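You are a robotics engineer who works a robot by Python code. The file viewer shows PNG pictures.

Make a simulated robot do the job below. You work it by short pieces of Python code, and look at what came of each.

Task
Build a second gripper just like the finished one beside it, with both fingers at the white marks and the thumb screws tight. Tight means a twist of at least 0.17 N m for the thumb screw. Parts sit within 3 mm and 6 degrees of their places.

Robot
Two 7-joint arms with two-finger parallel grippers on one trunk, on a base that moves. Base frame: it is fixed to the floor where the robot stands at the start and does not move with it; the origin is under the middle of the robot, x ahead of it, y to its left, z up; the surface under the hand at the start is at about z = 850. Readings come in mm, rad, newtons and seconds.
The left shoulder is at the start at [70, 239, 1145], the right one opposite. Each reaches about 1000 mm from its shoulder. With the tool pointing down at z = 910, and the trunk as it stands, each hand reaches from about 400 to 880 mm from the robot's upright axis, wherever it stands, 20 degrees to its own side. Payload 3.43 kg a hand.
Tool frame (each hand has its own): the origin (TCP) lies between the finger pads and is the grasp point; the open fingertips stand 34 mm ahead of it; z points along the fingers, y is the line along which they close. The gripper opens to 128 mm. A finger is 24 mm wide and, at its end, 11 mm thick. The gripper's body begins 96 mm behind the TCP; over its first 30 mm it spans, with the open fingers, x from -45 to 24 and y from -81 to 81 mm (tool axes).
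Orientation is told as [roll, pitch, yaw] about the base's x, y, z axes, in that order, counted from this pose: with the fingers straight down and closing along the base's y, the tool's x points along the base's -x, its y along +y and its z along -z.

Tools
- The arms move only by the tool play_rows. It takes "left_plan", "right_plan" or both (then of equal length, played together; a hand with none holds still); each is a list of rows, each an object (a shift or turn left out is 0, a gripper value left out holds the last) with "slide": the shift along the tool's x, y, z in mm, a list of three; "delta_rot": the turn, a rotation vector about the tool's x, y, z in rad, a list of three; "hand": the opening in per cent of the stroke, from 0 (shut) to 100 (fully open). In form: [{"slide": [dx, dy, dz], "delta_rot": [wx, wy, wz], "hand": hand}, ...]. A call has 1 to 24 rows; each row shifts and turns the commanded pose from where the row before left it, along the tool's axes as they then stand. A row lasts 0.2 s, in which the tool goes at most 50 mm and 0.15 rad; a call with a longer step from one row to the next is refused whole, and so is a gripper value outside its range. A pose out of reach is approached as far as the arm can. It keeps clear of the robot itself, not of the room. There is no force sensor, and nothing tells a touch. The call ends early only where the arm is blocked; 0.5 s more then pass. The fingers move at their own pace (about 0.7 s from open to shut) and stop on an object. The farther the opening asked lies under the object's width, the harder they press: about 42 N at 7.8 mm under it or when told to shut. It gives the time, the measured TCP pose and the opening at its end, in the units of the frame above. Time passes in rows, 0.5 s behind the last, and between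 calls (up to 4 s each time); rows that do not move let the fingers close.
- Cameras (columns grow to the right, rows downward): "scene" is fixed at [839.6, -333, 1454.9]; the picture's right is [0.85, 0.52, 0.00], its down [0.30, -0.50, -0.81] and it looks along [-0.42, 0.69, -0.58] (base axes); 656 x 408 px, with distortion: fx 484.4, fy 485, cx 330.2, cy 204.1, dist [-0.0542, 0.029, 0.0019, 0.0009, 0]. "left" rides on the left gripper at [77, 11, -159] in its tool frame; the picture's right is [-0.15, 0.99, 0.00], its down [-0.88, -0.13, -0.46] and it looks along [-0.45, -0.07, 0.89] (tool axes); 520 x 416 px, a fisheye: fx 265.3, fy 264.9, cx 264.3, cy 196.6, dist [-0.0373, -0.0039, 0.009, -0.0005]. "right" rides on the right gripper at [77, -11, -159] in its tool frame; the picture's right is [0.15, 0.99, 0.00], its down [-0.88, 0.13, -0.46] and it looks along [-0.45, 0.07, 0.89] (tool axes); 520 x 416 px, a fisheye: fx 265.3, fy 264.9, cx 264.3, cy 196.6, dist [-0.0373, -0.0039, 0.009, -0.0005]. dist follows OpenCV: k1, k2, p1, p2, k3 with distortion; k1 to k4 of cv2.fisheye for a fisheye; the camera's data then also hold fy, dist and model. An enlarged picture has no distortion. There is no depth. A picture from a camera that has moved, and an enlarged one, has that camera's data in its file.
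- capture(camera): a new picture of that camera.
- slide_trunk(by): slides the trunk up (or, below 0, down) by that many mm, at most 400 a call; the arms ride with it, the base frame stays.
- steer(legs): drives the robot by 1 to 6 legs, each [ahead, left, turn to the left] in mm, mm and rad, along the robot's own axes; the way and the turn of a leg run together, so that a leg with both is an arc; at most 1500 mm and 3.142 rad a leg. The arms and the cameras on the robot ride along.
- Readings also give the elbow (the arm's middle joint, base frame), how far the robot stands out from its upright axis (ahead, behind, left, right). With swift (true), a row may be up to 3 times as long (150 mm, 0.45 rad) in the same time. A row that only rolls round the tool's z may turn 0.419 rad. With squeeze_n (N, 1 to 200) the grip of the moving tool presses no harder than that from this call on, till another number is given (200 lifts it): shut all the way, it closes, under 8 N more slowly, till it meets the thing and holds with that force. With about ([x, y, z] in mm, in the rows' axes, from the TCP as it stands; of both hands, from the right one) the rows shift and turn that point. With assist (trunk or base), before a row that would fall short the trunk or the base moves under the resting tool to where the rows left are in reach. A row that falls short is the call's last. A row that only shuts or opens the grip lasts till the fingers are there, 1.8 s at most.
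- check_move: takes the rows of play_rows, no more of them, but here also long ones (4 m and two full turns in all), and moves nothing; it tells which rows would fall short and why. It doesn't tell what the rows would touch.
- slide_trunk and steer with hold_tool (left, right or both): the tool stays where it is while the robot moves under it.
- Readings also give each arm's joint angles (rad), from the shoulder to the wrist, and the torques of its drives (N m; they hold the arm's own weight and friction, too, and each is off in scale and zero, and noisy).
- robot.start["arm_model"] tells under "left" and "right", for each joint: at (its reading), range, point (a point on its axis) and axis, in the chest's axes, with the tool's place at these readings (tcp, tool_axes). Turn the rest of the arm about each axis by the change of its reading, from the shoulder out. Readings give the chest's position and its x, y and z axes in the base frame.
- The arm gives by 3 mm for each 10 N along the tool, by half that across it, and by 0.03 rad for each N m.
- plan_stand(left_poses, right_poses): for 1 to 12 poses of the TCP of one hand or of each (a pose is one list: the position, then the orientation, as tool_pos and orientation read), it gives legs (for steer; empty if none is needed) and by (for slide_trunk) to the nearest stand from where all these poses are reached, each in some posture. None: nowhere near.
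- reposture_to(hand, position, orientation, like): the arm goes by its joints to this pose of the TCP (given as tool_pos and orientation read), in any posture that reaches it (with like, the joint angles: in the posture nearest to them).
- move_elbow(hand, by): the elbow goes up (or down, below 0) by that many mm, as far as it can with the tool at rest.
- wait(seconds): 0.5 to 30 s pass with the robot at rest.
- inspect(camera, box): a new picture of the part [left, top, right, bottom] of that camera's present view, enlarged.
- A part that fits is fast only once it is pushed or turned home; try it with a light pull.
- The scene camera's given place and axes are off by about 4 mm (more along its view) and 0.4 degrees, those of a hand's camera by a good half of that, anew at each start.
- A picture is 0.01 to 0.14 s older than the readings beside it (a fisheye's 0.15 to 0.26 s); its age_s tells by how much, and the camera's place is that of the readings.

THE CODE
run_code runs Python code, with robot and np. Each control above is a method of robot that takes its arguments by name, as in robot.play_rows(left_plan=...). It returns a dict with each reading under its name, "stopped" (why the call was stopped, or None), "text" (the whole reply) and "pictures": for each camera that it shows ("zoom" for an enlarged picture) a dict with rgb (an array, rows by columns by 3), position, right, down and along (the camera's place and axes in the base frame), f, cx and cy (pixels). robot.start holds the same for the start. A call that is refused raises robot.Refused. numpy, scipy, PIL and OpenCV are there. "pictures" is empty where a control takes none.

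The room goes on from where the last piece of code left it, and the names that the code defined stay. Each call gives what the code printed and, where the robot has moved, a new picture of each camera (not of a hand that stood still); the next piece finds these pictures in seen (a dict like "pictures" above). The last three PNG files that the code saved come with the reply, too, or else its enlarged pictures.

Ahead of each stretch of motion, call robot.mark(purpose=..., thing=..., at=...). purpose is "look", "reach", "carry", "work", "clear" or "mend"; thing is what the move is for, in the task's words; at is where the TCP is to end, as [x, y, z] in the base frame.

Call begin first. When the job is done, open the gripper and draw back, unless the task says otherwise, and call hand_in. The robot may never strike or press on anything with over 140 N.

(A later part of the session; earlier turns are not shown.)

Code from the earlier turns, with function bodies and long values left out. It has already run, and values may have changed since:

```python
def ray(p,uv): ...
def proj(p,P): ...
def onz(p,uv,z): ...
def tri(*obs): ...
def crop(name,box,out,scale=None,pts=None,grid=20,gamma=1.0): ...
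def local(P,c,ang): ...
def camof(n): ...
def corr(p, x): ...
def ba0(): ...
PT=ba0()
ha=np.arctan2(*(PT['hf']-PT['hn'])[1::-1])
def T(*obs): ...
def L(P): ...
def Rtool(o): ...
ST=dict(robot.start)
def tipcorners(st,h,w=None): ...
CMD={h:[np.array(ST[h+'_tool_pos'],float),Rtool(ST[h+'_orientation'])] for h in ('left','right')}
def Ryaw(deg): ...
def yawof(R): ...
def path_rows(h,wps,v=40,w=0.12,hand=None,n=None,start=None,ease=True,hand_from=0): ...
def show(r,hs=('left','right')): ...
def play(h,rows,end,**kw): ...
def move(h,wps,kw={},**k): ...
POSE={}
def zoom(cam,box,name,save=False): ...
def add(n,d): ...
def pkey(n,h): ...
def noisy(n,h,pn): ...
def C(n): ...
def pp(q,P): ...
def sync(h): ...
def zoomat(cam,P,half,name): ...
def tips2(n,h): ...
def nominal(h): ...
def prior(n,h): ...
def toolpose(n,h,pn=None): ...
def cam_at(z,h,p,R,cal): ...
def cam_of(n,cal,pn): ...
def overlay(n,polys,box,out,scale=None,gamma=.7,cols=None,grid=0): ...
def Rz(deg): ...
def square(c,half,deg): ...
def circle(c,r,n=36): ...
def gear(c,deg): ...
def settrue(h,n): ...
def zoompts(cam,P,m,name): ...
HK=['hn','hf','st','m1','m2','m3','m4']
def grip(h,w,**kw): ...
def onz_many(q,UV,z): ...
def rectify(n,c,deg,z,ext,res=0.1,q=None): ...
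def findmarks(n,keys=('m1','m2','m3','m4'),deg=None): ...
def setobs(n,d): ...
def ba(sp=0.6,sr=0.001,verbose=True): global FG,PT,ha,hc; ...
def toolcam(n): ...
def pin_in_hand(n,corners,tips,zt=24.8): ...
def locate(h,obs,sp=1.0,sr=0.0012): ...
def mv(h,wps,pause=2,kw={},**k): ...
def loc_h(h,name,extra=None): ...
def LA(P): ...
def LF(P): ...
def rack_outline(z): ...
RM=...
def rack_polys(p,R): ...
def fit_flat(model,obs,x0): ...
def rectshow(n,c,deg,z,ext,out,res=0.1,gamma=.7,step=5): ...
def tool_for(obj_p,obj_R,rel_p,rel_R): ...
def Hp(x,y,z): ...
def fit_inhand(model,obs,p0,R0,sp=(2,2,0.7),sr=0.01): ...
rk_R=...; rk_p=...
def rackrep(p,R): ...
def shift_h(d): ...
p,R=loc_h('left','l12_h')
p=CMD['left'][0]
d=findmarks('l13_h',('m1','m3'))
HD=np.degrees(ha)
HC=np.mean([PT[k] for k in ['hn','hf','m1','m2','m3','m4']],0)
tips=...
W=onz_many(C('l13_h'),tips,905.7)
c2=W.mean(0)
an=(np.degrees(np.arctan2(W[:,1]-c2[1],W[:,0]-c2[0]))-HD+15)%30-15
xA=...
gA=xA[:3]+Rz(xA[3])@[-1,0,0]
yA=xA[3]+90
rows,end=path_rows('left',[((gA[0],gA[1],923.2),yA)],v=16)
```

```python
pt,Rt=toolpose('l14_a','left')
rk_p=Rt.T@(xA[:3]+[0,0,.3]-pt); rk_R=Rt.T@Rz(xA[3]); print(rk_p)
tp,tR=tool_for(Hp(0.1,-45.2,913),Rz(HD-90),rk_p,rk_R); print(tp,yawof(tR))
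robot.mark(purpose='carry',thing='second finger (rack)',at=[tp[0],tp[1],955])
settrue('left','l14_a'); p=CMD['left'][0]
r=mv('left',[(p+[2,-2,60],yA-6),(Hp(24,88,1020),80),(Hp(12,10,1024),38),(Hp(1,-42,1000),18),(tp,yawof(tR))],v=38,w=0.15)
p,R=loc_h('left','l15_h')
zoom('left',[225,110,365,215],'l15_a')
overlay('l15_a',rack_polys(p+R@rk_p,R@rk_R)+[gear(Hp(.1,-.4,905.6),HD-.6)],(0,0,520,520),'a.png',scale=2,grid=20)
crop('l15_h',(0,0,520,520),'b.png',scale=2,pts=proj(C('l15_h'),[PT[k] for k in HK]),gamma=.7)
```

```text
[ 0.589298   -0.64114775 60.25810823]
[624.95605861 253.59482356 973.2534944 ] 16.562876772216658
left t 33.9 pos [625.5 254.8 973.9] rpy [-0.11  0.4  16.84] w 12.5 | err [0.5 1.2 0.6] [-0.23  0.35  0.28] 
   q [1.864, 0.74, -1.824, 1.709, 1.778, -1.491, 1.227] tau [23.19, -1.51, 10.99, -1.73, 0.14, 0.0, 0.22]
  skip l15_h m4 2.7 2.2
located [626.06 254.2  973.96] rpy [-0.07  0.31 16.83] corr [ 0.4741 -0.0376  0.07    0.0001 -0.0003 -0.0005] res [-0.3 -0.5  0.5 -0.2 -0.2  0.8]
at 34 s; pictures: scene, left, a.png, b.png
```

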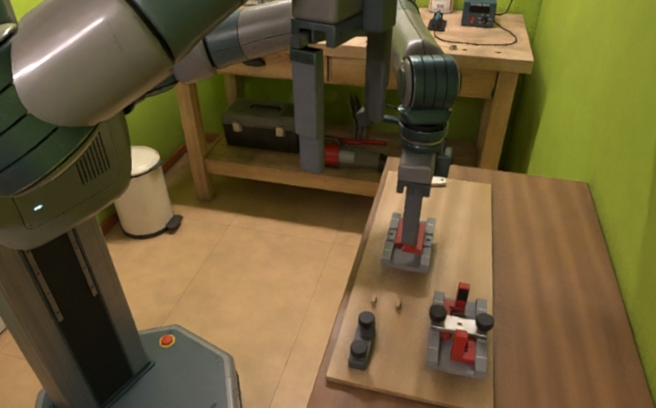

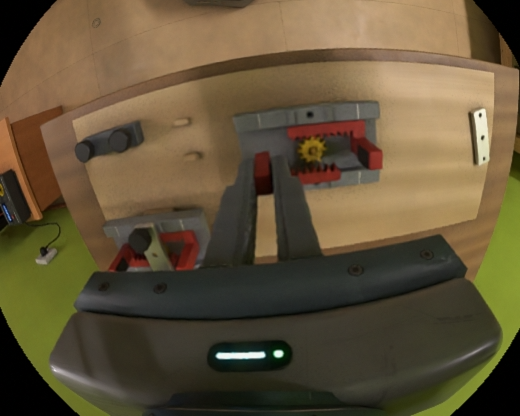

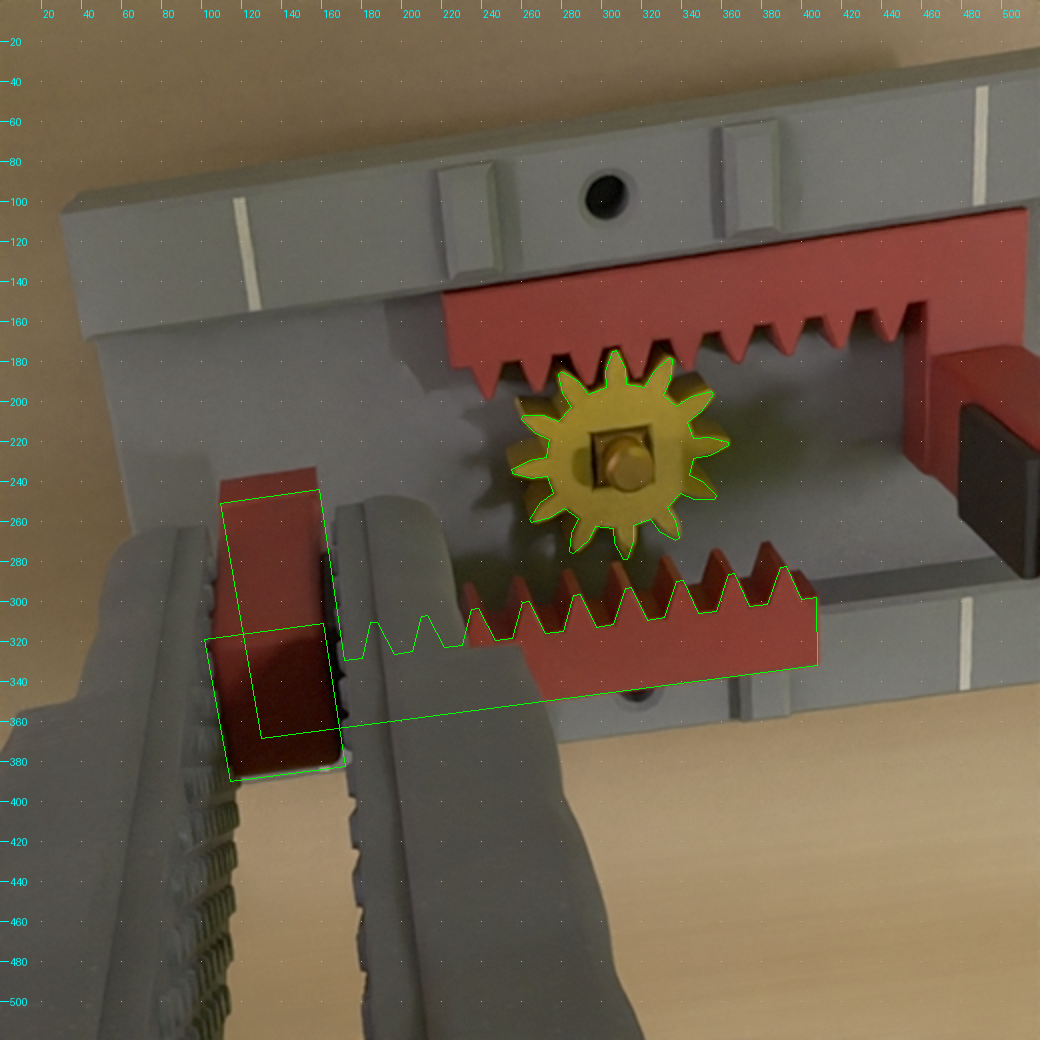

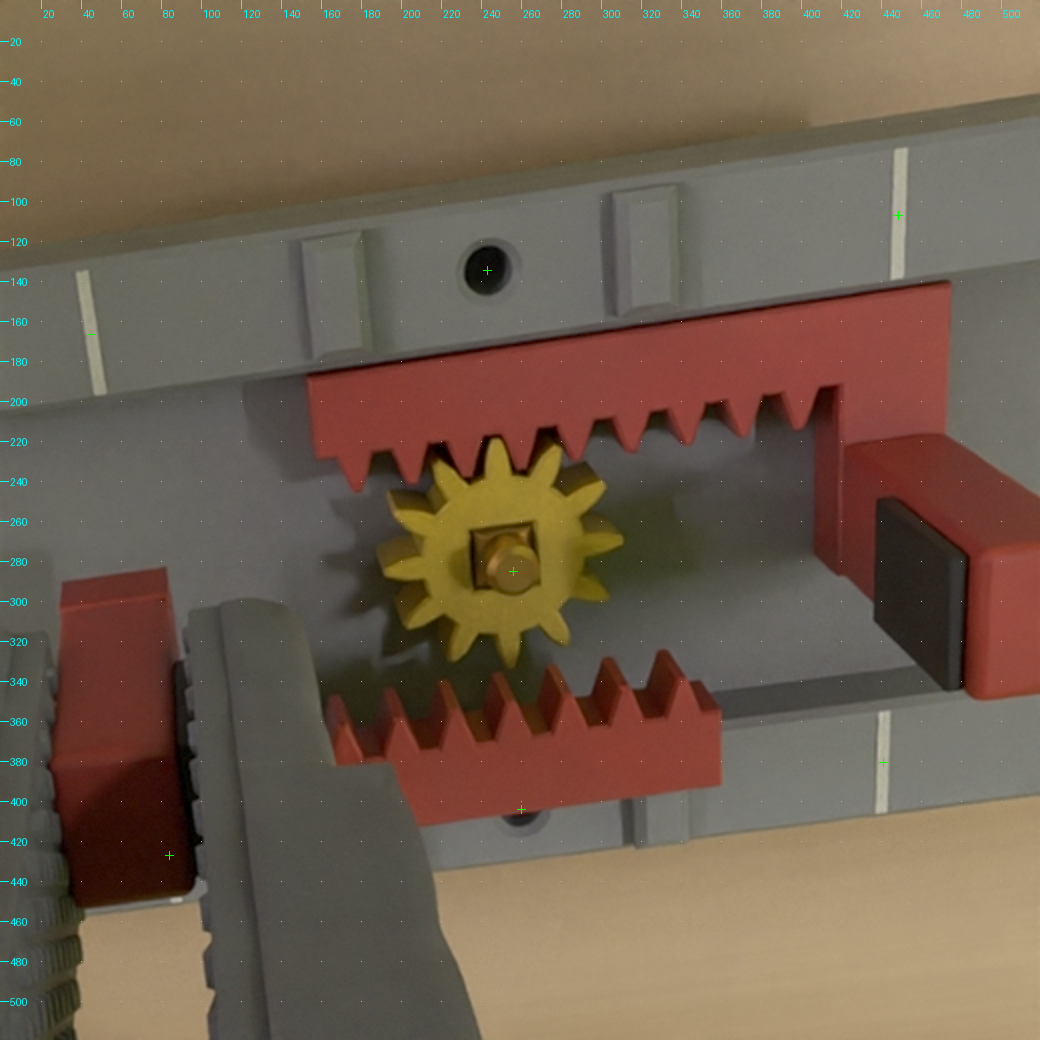

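```python
RM['fo0']=(6,-8,0)
for k in range(9): RM['b%d'%k]=(-10.3-6.283*k,10,0)
rk_p,rk_R=fit_inhand(RM,{'l15_h':{'tb':(360,391.7),'tr':(359.7,353),'fi0':(82.3,283.2),'fo0':(30.5,290.3),'b8':(330.7,324.5),'b7':(303.5,328),'b5':(249,335.5),'b2':(166.5,347),'t5':(255,350),'t3':(200,357.5),'t8':(340.5,338)}},rk_p,rk_R,sr=0.007)
rackrep(p,R)
overlay('l15_h',rack_polys(p+R@rk_p,R@rk_R)+[rack_outline(0)@(R@rk_R).T+p+R@rk_p],(10,260,390,470),'b.png',scale=3,cols=[(0,255,0),(0,255,0),(0,200,255)])
```

```text
in hand [-0.11 -0.15 -0.95] [ 0.15 -0.52 -0.34] res [ 0.4  0.9 -0.5  2.3  1.8 -0.3  0.8  0.8 -0.  -2.  -0.6 -1.3 -1.1 -0.8  0.5 -0.5  0.2  0.  -2.   0.8  0.5 -0.2]
post [  1.05 -44.78 914.66] back head [ 24.92 -50.53 914.7 ] back tail [ 24.16  19.97 914.87] gap [ 12.57   0.19 914.79]
at 34 s; pictures: b.png
```

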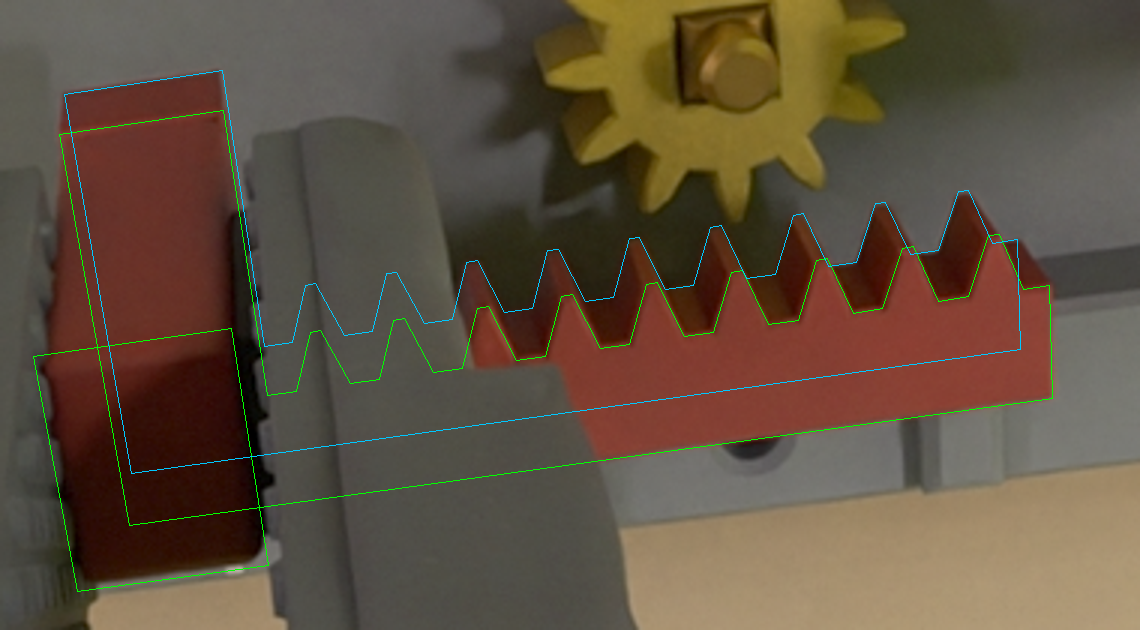

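```python
CMD['left']=[p,R]
r=mv('left',[(p+shift_h([-1.2,-0.55,-5.8]),Rz(-0.5)@R)],n=2,ease=False)
p,R=loc_h('left','l16_h'); rackrep(p,R)
crop('l16_h',(10,200,500,460),'b.png',scale=2,gamma=.7)
zoomat('scene',[Hp(0,-20,905)],34,'s16')
overlay('s16',rack_polys(p+R@rk_p,R@rk_R)+[rack_outline(0)@(R@rk_R).T+p+R@rk_p],(170,60,490,380),'a.png',scale=3,cols=[(0,255,0),(0,255,0),(0,200,255)])
```

```text
left t 35.1 pos [623.5 253.4 968. ] rpy [ 0.   -0.06 16.27] w 12.5 | err [-1.6  0.1 -0.2] [ 0.17 -0.33 -0.06] 
   q [1.855, 0.74, -1.826, 1.723, 1.763, -1.48, 1.232] tau [23.13, -1.43, 11.19, -2.13, 0.15, 0.0, 0.15]
  skip l16_h m4 5.5 1.6
located [624.25 252.79 968.  ] rpy [-0.01 -0.09 16.35] corr [ 0.4872 -0.3422  0.0928  0.     -0.0002  0.0005] res [-0.4  0.1 -0.1  0.   0.5 -0.1]
post [ -0.68 -45.54 908.69] back head [ 23.13 -51.49 908.89] back tail [ 22.97  19.01 909.14] gap [ 11.22  -0.67 908.96]
at 35 s; pictures: scene, left, b.png, a.png
```

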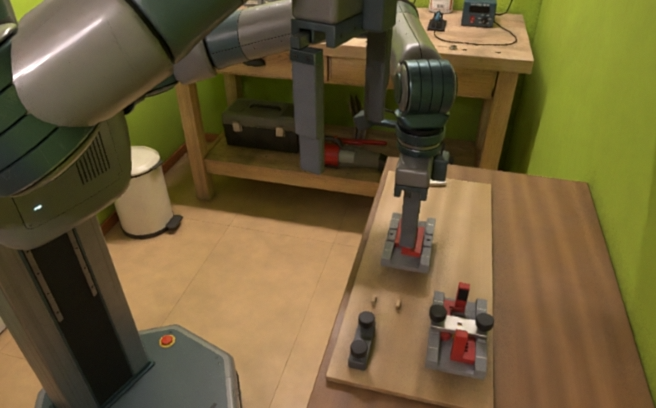

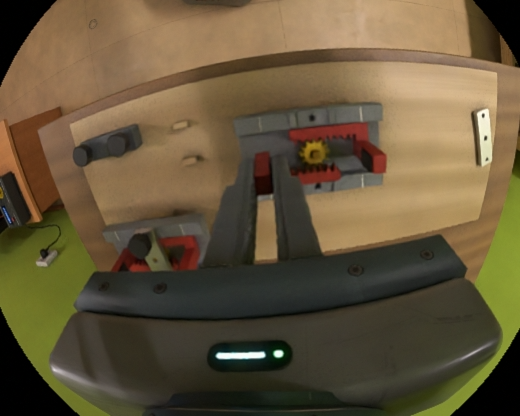

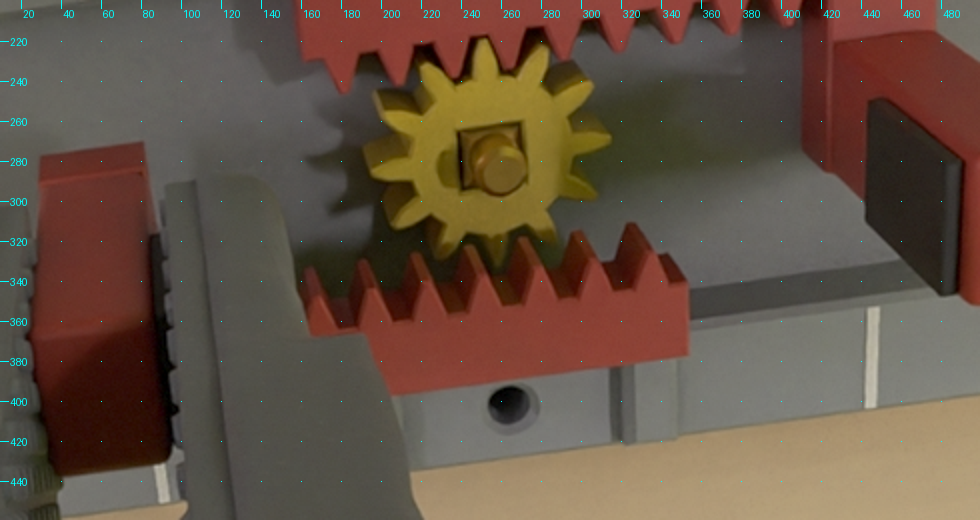

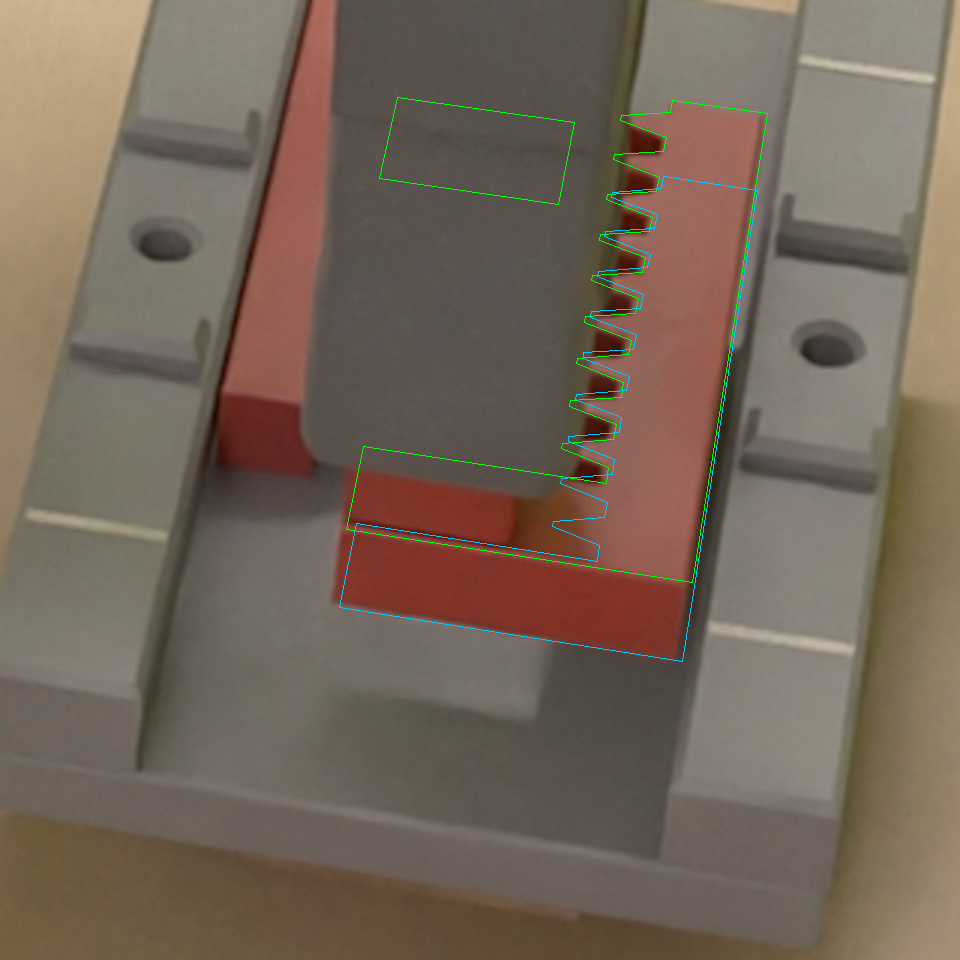

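```python
d=findmarks('s16',('m2','m3','m4'))
for k,uv in d.items(): print(k,np.round(uv,1),(np.array(uv)-pp(C('s16'),PT[k])).round(2),local(onz(C('s16'),uv,PT[k][2]),HC,ha))
rectshow('s16',HC,HD,906.8,(5,42,-68,25),'a.png')
print(C('s16')['position'],local(C('s16')['position'],HC,ha))
```

```text
m2 [199.6 234.2] [-3.78 -0.83] [-33.2 -43.8 906.9]
m3 [458.8  82.7] [-1.35 -0.2 ] [ 31.8  43.9 906.9]
m4 [430.4 272.4] [-1.62 -0.68] [ 31.8 -43.8 906.8]
[ 834.55598962 -334.83736664 1456.19406483] [  32.1 -668.  1456.2]
at 35 s; pictures: a.png
```

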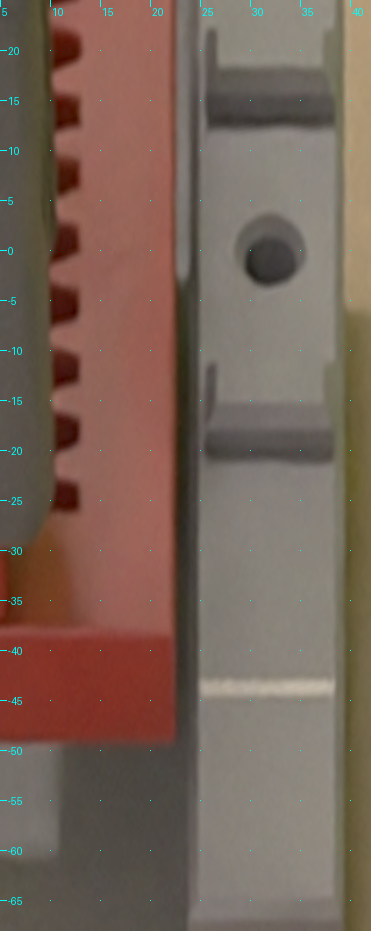

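```python
CMD['left']=[p,R]
r=mv('left',[(p+shift_h([0.8,0.15,-1.5]),R),(p+shift_h([0.8,0.15,-12.3]),R)],n=5,ease=False)
p,R=loc_h('left','l17_h'); rackrep(p,R)
overlay('l17_h',rack_polys(p+R@rk_p,R@rk_R),(10,120,510,440),'b.png',scale=2)
zoomat('scene',[Hp(0,-20,905)],34,'s17'); crop('s17',(120,40,520,400),'a.png',scale=2,gamma=.8,grid=0)
```

```text
left t 36.6 pos [624.1 253.8 956.6] rpy [ 0.   -0.06 16.39] w 12.5 | err [-0.9  0.6  0.9] [-0.    0.04  0.04] 
   q [1.852, 0.738, -1.848, 1.721, 1.759, -1.456, 1.229] tau [23.28, -1.3, 10.94, -2.03, -0.16, 0.1, 0.1]
  skip l17_h m4 9.6 1.4
located [625.46 253.9  956.5 ] rpy [ 0.01 -0.08 16.45] corr [ 0.6239 -0.0269 -0.0593 -0.0001  0.0001  0.0003] res [ 0.1  0.2 -0.2  0.2  0.1 -0.4]
post [  0.79 -44.81 897.19] back head [ 24.62 -50.71 897.38] back tail [ 24.32  19.79 897.65] gap [ 12.61   0.09 897.47]
at 37 s; pictures: scene, left, b.png, a.png
```

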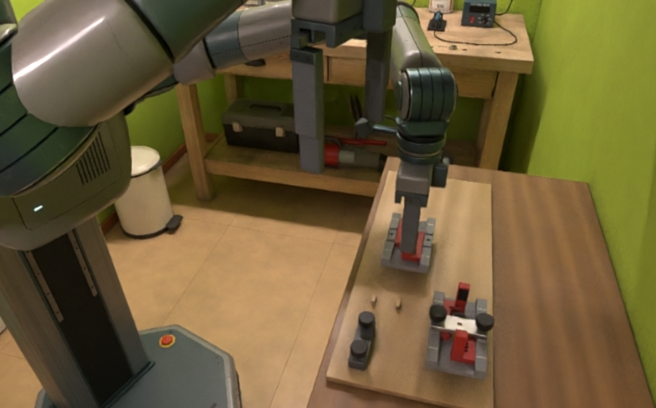

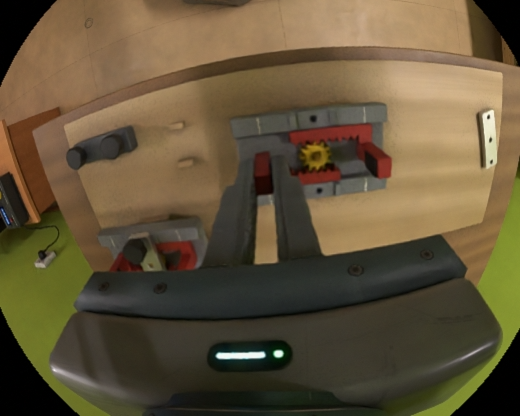

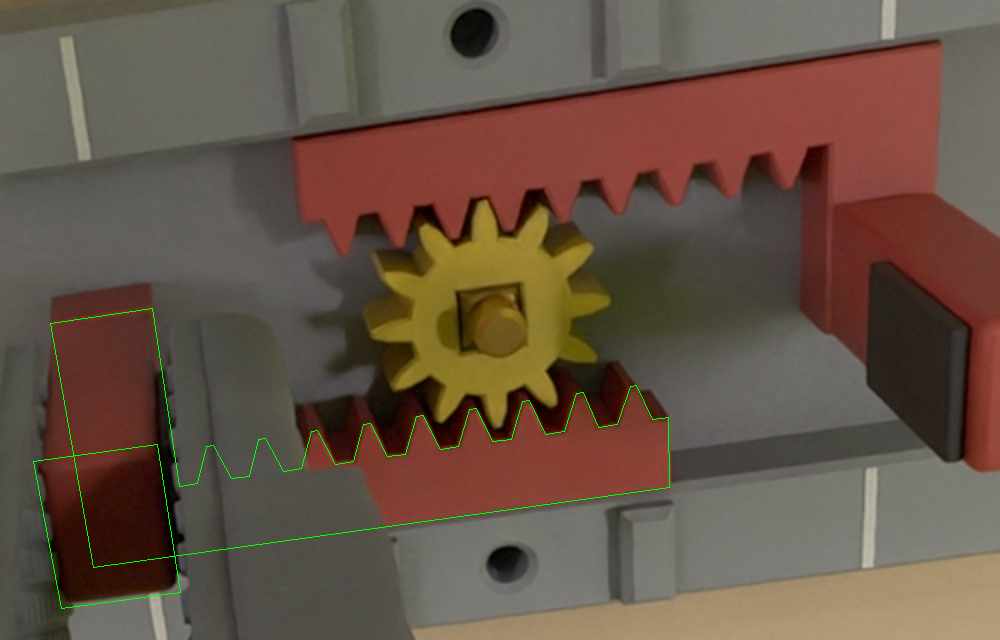

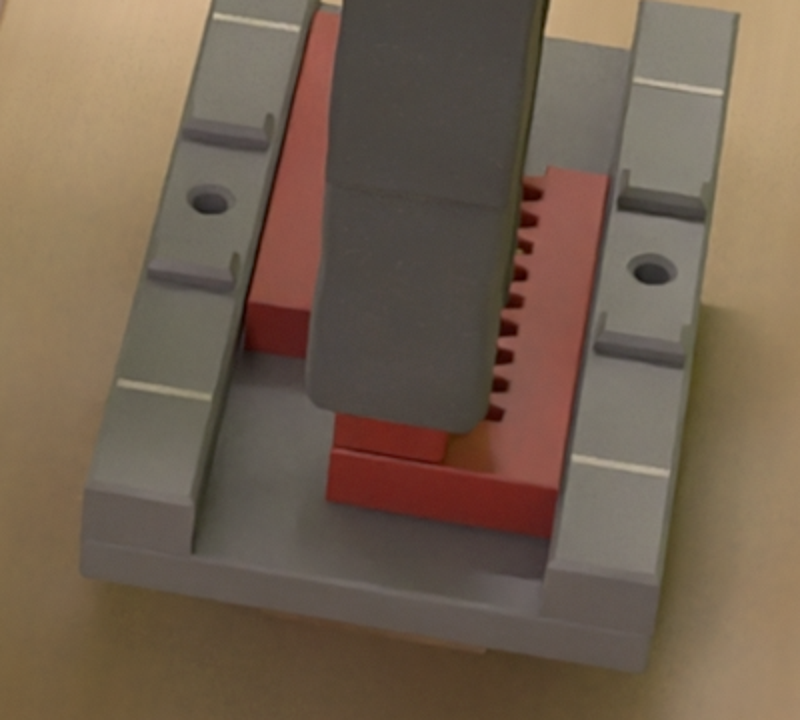

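```python
q=toolcam('l13_a'); w=POSE['l13_a']['left_grip_width']
for uv in [(208,244),(250,246),(260,272),(273.5,304.5),(297,304),(321,358),(353,437),(393,520),(178/2,262),(27,335)]:
    o,d=ray(q,uv); P=o+d*(11.75-o[0])/d[0]; print(uv,'thick',(abs(P[1])-w/2).round(1),'above tip',(34-P[2]).round(1))
ca=np.degrees(np.arctan2(*(PT['cf']-PT['cn'])[1::-1])); print('cover',PT['cc'],ca,np.linalg.norm(PT['cf']-PT['cn']))
for uv in [(112,153),(119,143),(223,98),(233,103),(314.5,426),(309,436),(216,472),(207,468)]: print(local(onz(C('l1_c'),uv,PT['cc'][2]),PT['cc'],np.radians(ca)))
zoomat('left',[PT['cc']],40,'l17_c')
```

```text
(208, 244) thick 0.7 above tip -0.8
(250, 246) thick 10.9 above tip 5.2
(260, 272) thick 11.1 above tip 23.9
(273.5, 304.5) thick 11.6 above tip 43.3
(297, 304) thick 16.2 above tip 44.6
(321, 358) thick 16.4 above tip 69.3
(353, 437) thick 16.2 above tip 95.1
(393, 520) thick 16.8 above tip 114.4
(89.0, 262) thick 0.8 above tip 0.2
(27, 335) thick 11.0 above tip 41.9
cover [550.87926567 537.72354552 869.71173388] 33.23003187452217 64.97730334163204
[-38.2 -13.1 869.7]
[-39.5 -11.2 869.7]
[-39.4  10.7 869.7]
[-37.6  12.3 869.7]
[ 37.8  12.4 869.7]
[ 39.6  10.7 869.7]
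[ 39.6 -10.9 869.7]
[ 37.8 -12.5 869.7]
at 37 s; pictures: 130_zoom.png
```

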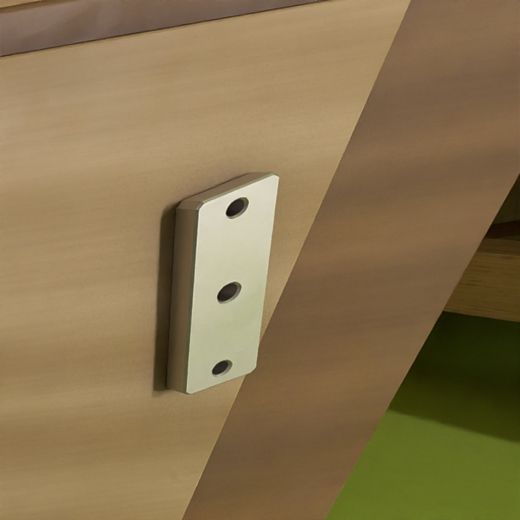

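```python
CMD['left']=[p,R]
rows,end=path_rows('left',[(p+shift_h([-0.4,-0.1,-1.0]),R)],n=1,ease=False)
robot.mark(purpose='clear',thing='second finger (rack)',at=[625,254,995])
r=play('left',rows+[{},{'hand':28/1.28}],end)
cc=PT['cc']
robot.mark(purpose='reach',thing='cover strip',at=[cc[0],cc[1],897.5])
p=CMD['left'][0]
r=mv('left',[(p+[0,0,36],16.5),((608,310,1003),20),((578,430,992),27),((cc[0],cc[1],935),ca)],v=42,hand=42,hand_from=4)
zoom('left',[205,90,325,220],'l18_c'); zoompts('left',[PT[k] for k in HK],10,'l18_h')
crop('l18_c',(0,0,520,520),'a.png',scale=2,pts=proj(C('l18_c'),[PT[k] for k in ['cn','cc','cf']]),gamma=.9)
zoomat('scene',[Hp(0,0,910)],42,'s18'); crop('s18',(120,0,520,412),'b.png',scale=2,gamma=.8,grid=20)
```

```text
left t 37.4 pos [624.2 254.9 952.8] rpy [ 0.    0.06 16.39] w 27.5 | err [-0.9  1.2 -2.7] [-0.04  0.13 -0.07] 
   q [1.848, 0.74, -1.85, 1.724, 1.758, -1.454, 1.23] tau [23.38, -1.89, 11.17, -1.94, 0.25, -0.08, 0.19]
left t 40.5 pos [551.4 536.9 932.2] rpy [-0.29  0.06 32.77] w 41.7 | err [ 0.5 -0.8 -2.8] [-0.27 -0.11 -0.46] 
   q [1.88, 1.264, -1.894, 1.686, 1.66, -1.529, 0.979] tau [15.14, -5.35, 11.14, -1.24, 0.07, 0.06, 0.19]
at 41 s; pictures: scene, left, a.png, b.png
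```

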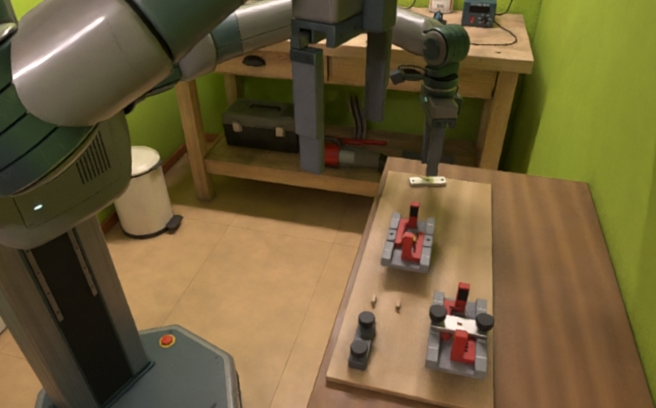

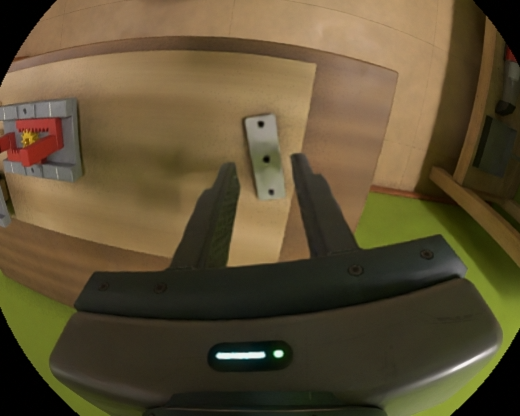

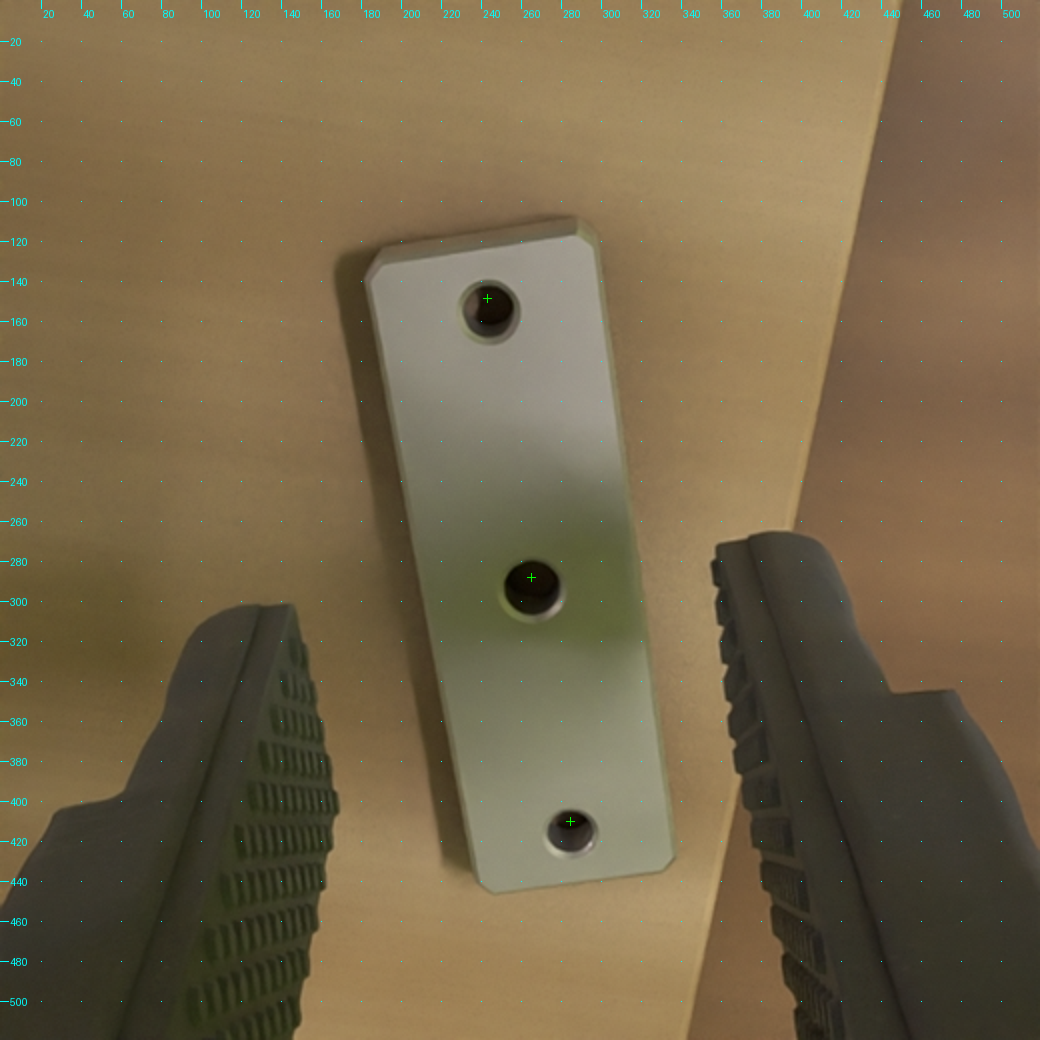

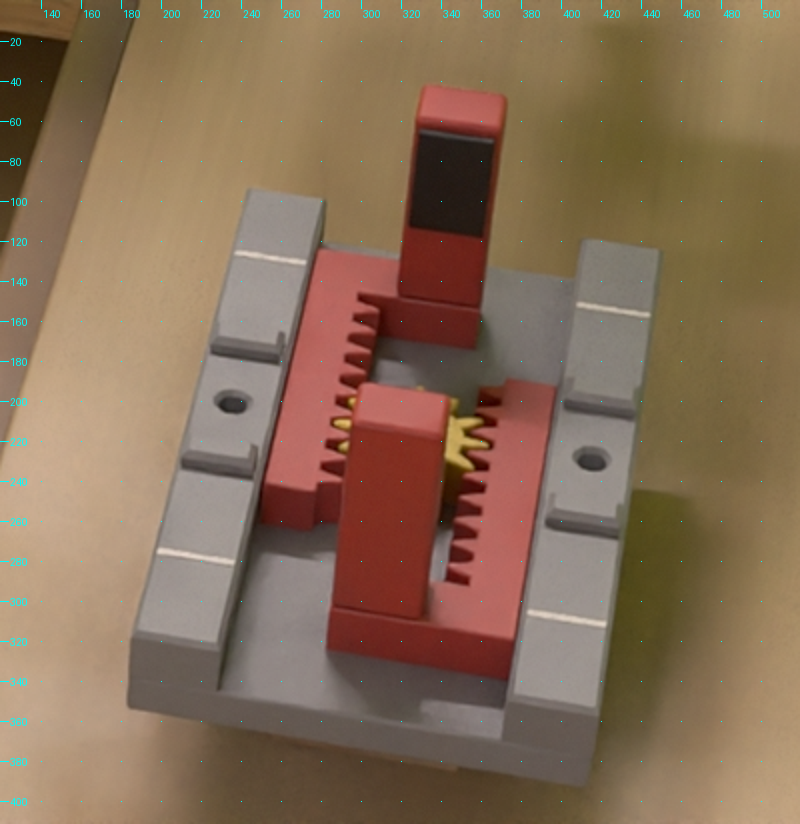

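```python
d=dict(cn=(244,155),cc=(265.3,294.7),cf=(285,416))
p,R=locate('left',{'l18_c':d})
CMD['left']=[p,R]
rows,end=path_rows('left',[((cc[0],cc[1],897.6),ca)],v=16)
r=play('left',rows,end)
r=grip('left',0,squeeze_n=45)
zoom('left',[205,105,325,230],'l19_c')
crop('l19_c',(0,0,520,520),'a.png',scale=2,pts=proj(C('l19_c'),[PT[k] for k in ['cn','cc','cf']]),gamma=.8)
```

```text
located [551.11 536.53 932.71] rpy [-0.29  0.06 32.82] corr [-1.0885 -0.6353 -0.6333 -0.0001  0.0001  0.0001] res [-0.4  0.4  0.4 -0.8 -0.   0.1]
left t 41.8 pos [551.9 539.  898.6] rpy [ 0.34  0.17 33.17] w 41.7 | err [1.  1.3 1. ] [ 0.19  0.33 -0.06] 
   q [1.841, 1.257, -1.941, 1.681, 1.637, -1.454, 0.986] tau [15.48, -4.28, 11.17, -0.64, 0.06, 0.03, 0.2]
left t 42.8 pos [551.6 538.6 898.5] rpy [ 0.29  0.23 33.17] w 24.5 | err [0.7 0.9 0.9] [ 0.11  0.35 -0.06] 
   q [1.84, 1.257, -1.939, 1.681, 1.639, -1.454, 0.986] tau [15.33, -4.1, 11.15, -1.34, 0.04, -0.01, 0.17]
at 43 s; pictures: scene, left, a.png
```

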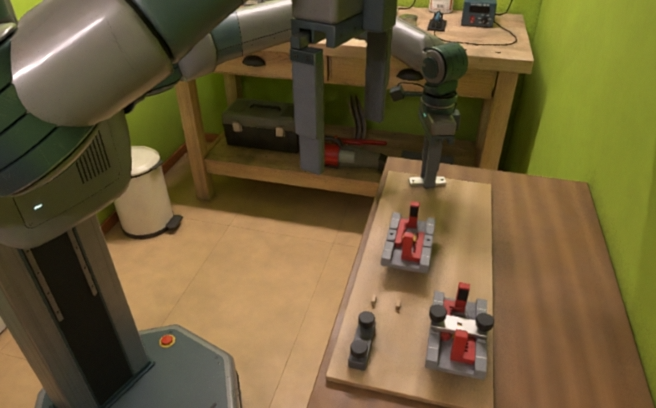

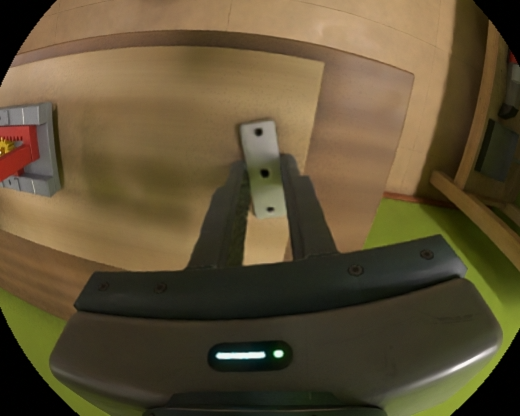

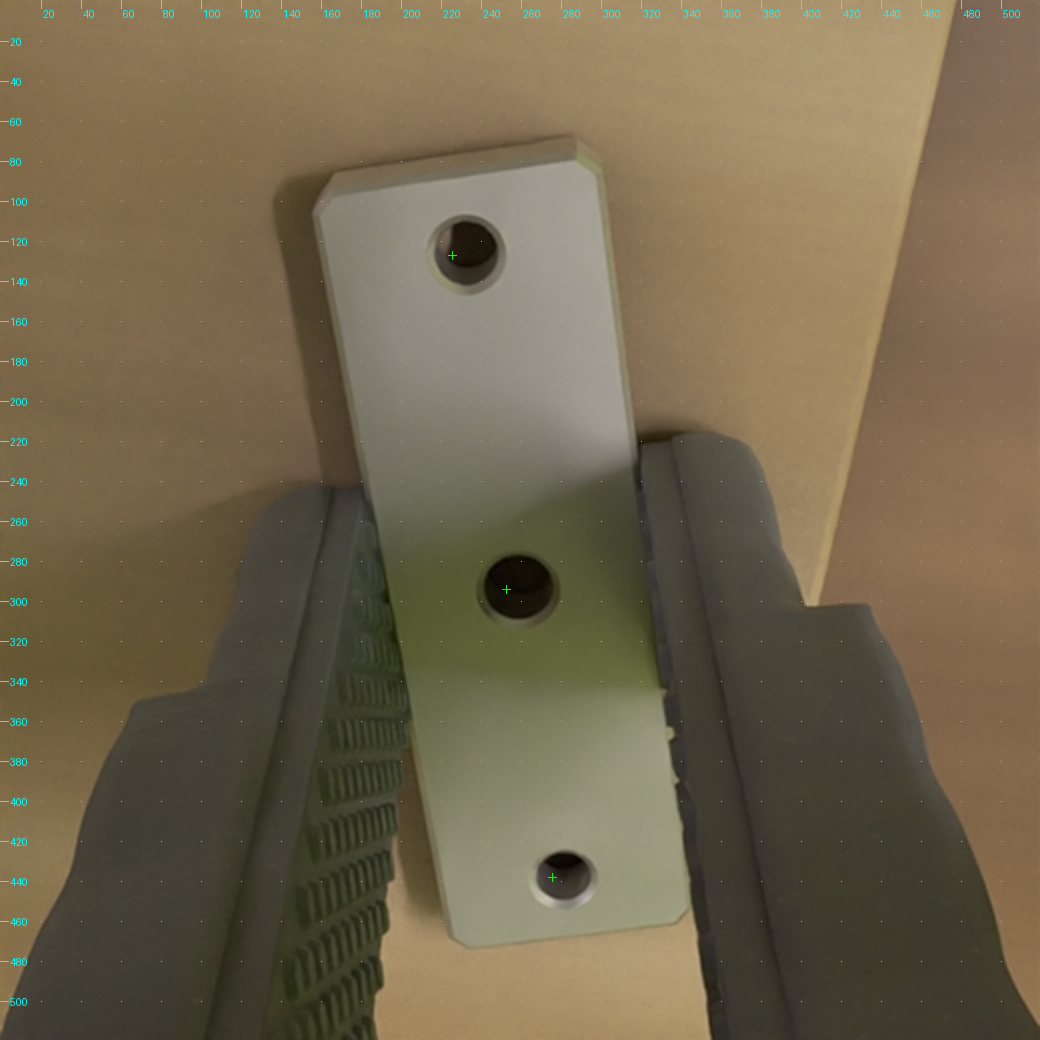

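```python
CM={'cn':(-32.45,0,8),'cc':(0,0,8),'cf':(32.45,0,8)}
pt,Rt=toolpose('l19_c','left')
cv_p=Rt.T@(cc-[0,0,8]-pt); cv_R=Rt.T@Rz(ca); print(cv_p)
cv_p,cv_R=fit_inhand(CM,{'l19_c':dict(cn=(232.3,126.3),cc=(258.3,294.5),cf=(281,439))},cv_p,cv_R,sr=0.005)
tp,tR=tool_for(Hp(0,0,916),Rz(HD),cv_p,cv_R); print(tp,yawof(tR))
robot.mark(purpose='carry',thing='cover strip',at=[tp[0],tp[1],943])
settrue('left','l19_c'); p=CMD['left'][0]
r=mv('left',[(p+[3,-10,50],ca-1),((575,440,995),26),((603,325,1004),tR),(tp+[0,0,30],tR),(tp,tR)],v=38)
p,R=loc_h('left','l20_h')
def covrep(p,R):
    P=p+R@cv_p; Rr=R@cv_R
    f=lambda k: (Rz(-HD)@(P+Rr@np.array(k,float)-[HC[0],HC[1],0])).round(2)
    print('under side: near',f((-32.45,0,0)),'mid',f((0,0,0)),'far',f((32.45,0,0)))
covrep(p,R)
crop('l20_h',(0,0,520,520),'b.png',scale=2,pts=proj(C('l20_h'),[PT[k] for k in HK]+[p+R@(cv_p+cv_R@CM[k]) for k in CM]),gamma=.7)
```

```text
[ 0.79088913 -1.15601246 37.39058768]
in hand [ 0.08  1.14 -0.63] [ 0.   -0.12  0.06] res [-0.1  0.7  0.1 -0.5 -0.1 -0.3]
[612.72132681 295.87869447 952.7548299 ] 16.795652489515657
left t 46.0 pos [614.1 295.1 952.7] rpy [ 0.34  0.17 17.02] w 24.5 | err [ 1.4 -0.8 -0.1] [ 0.1  -0.1   0.22] 
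   q [1.855, 0.824, -1.861, 1.751, 1.744, -1.468, 1.187] tau [23.29, -1.93, 10.98, -1.7, 0.15, 0.03, 0.18]
  skip l20_h m4 2.0 1.0
located [614.07 295.07 952.58] rpy [ 0.36  0.18 16.99] corr [-0.0426  0.45   -0.3233 -0.0004  0.0003  0.0006] res [ 0.4  0.3 -0.4  0.5 -0.  -0.9]
under side: near [-31.32  -1.23 915.76] mid [  1.13  -1.12 915.83] far [ 33.58  -1.01 915.89]
at 46 s; pictures: scene, left, b.png
```

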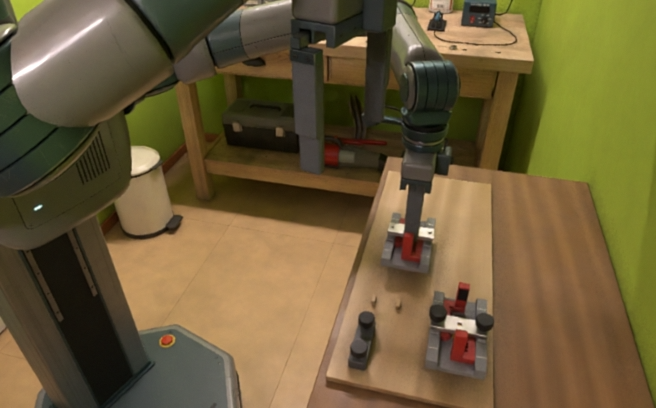

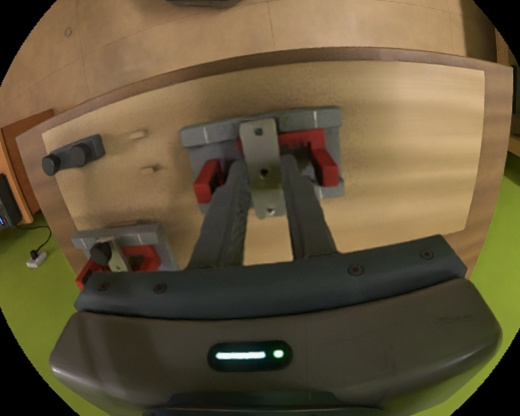

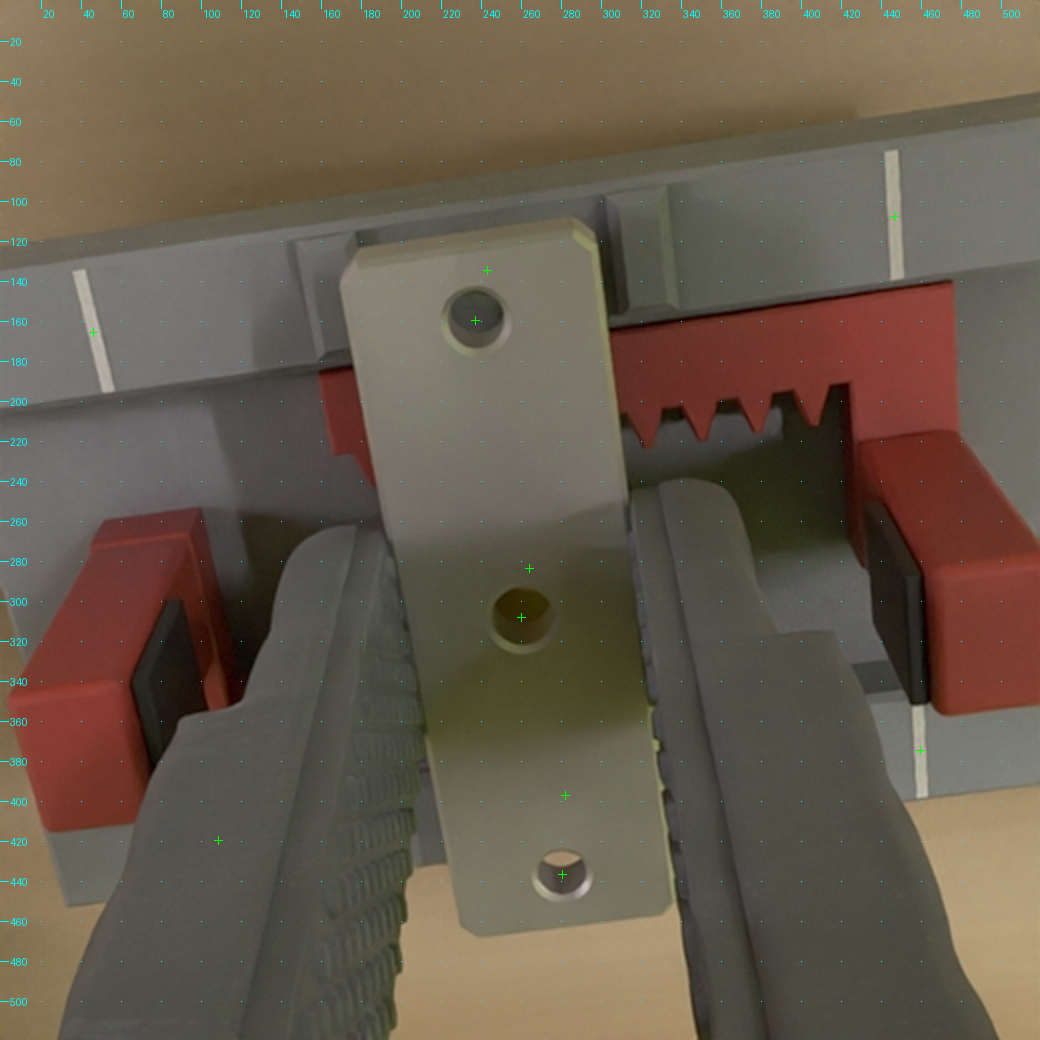

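```python
CMD['left']=[p,R]
rows,end=path_rows('left',[(p+shift_h([-0.85,0.85,-2.3]),R)],n=2,ease=False)
rows2,end=path_rows('left',[(p+shift_h([-0.85,0.85,-8.9]),R)],n=3,ease=False,start=end)
r=play('left',rows+rows2+[{},{}],end)
p,R=loc_h('left','l21_h'); covrep(p,R)
crop('l21_h',(100,60,420,480),'b.png',scale=2,pts=proj(C('l21_h'),[Hp(x,0,914.8) for x in(-32.4,0,32.4)]),gamma=.7)
zoomat('scene',[Hp(0,0,910)],34,'s21'); crop('s21',(150,80,510,340),'a.png',scale=3,gamma=.8,grid=0)
```

```text
left t 47.5 pos [612.8 297.1 943.6] rpy [ 0.34  0.17 17.02] w 24.5 | err [-0.2  1.5 -0.1] [-0.01 -0.02  0.02] 
   q [1.841, 0.829, -1.864, 1.759, 1.73, -1.456, 1.19] tau [22.2, -1.81, 10.9, -1.34, 0.15, -0.04, 0.23]
  skip l21_h m3 11.4 1.5
  skip l21_h m4 4.3 3.4
located [613.01 296.21 943.83] rpy [ 0.4   0.13 17.1 ] corr [ 0.9794 -0.2318 -0.1936 -0.0001 -0.0001  0.0004] res [-0.1 -0.2  0.1  0.3]
under side: near [-31.97   0.13 906.98] mid [  0.48   0.31 907.07] far [ 32.93   0.48 907.17]
at 48 s; pictures: scene, left, b.png, a.png
```

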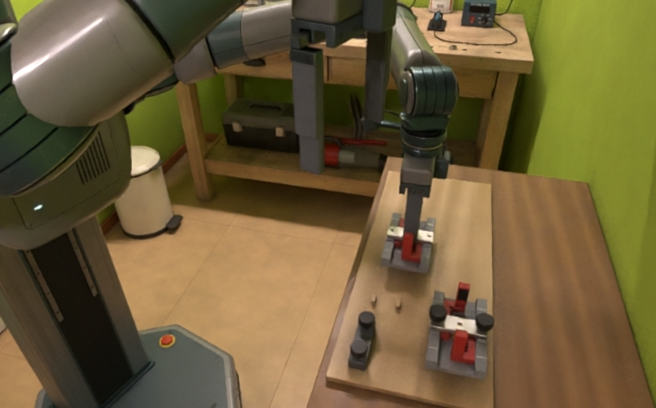

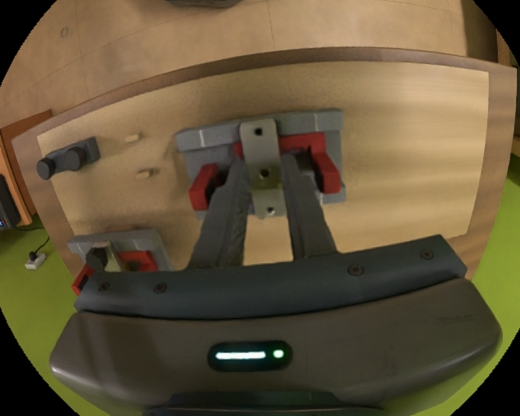

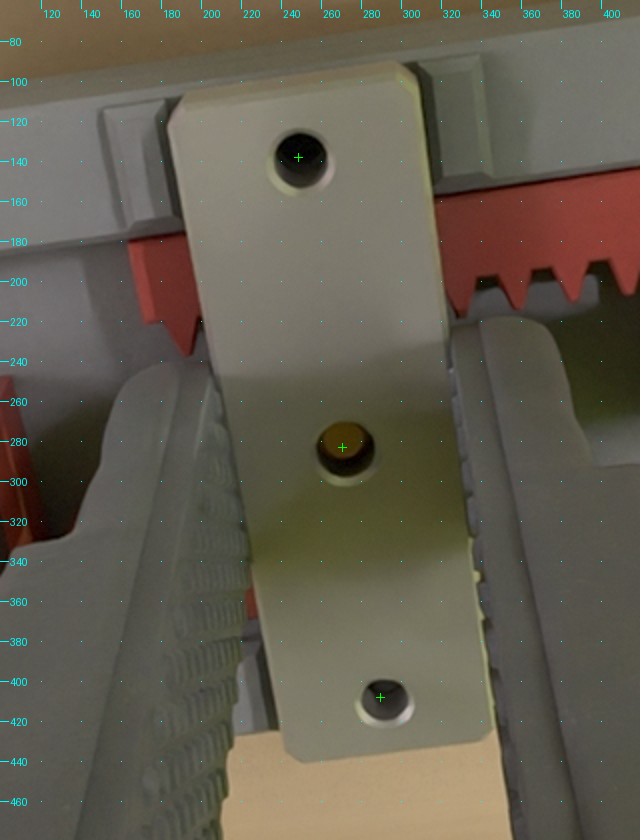

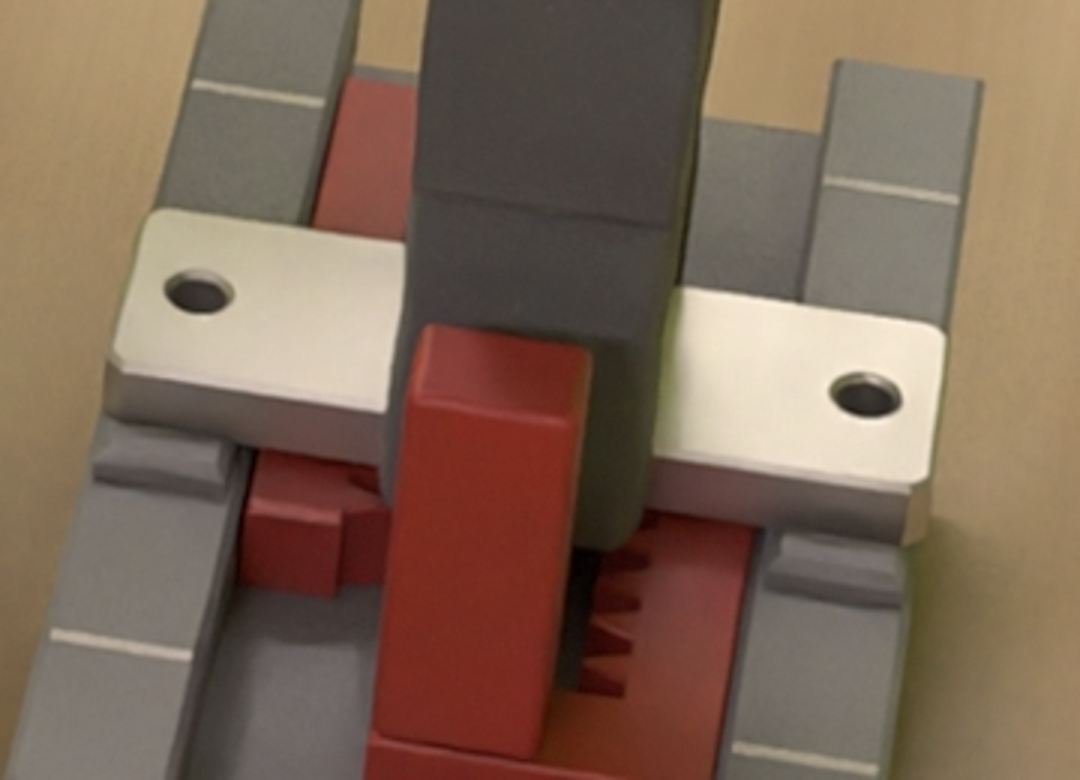

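```python
zoomat('right',[(PT['s1']+PT['s2'])/2],30,'r21_s')
zoom('right',[135,130,215,210],'r_tipL'); zoom('right',[320,150,400,230],'r_tipR')
crop('r21_s',(60,140,460,380),'a.png',scale=3,gamma=.5,pts=proj(C('r21_s'),[PT['s1'],PT['s2']]))
crop('r_tipL',(200,60,400,320),'b.png',scale=3,gamma=.6,pts=proj(C('r_tipL'),tips2('r_tipL','right')))
crop('r_tipR',(60,80,260,340),'c.png',scale=3,gamma=.6,pts=proj(C('r_tipR'),tips2('r_tipR','right')))
print(PT['s1'],PT['s2'],PT['kn'],PT['kf'],ST['right_joint angles'],ST['right_joint torques'])
```

```text
[628.00994856 102.47851882 898.37198144] [643.5470566   50.2835505  898.60348724] [721.92328143 135.78380595 935.03946996] [783.92366231 154.55991601 933.99356302] [1.95, -0.049, -1.236, 1.079, 1.78, -2.014, 1.239] [27.37, 5.66, 5.54, -2.58, -0.05, 0.15, -0.05]
at 48 s; pictures: a.png, b.png, c.png
```

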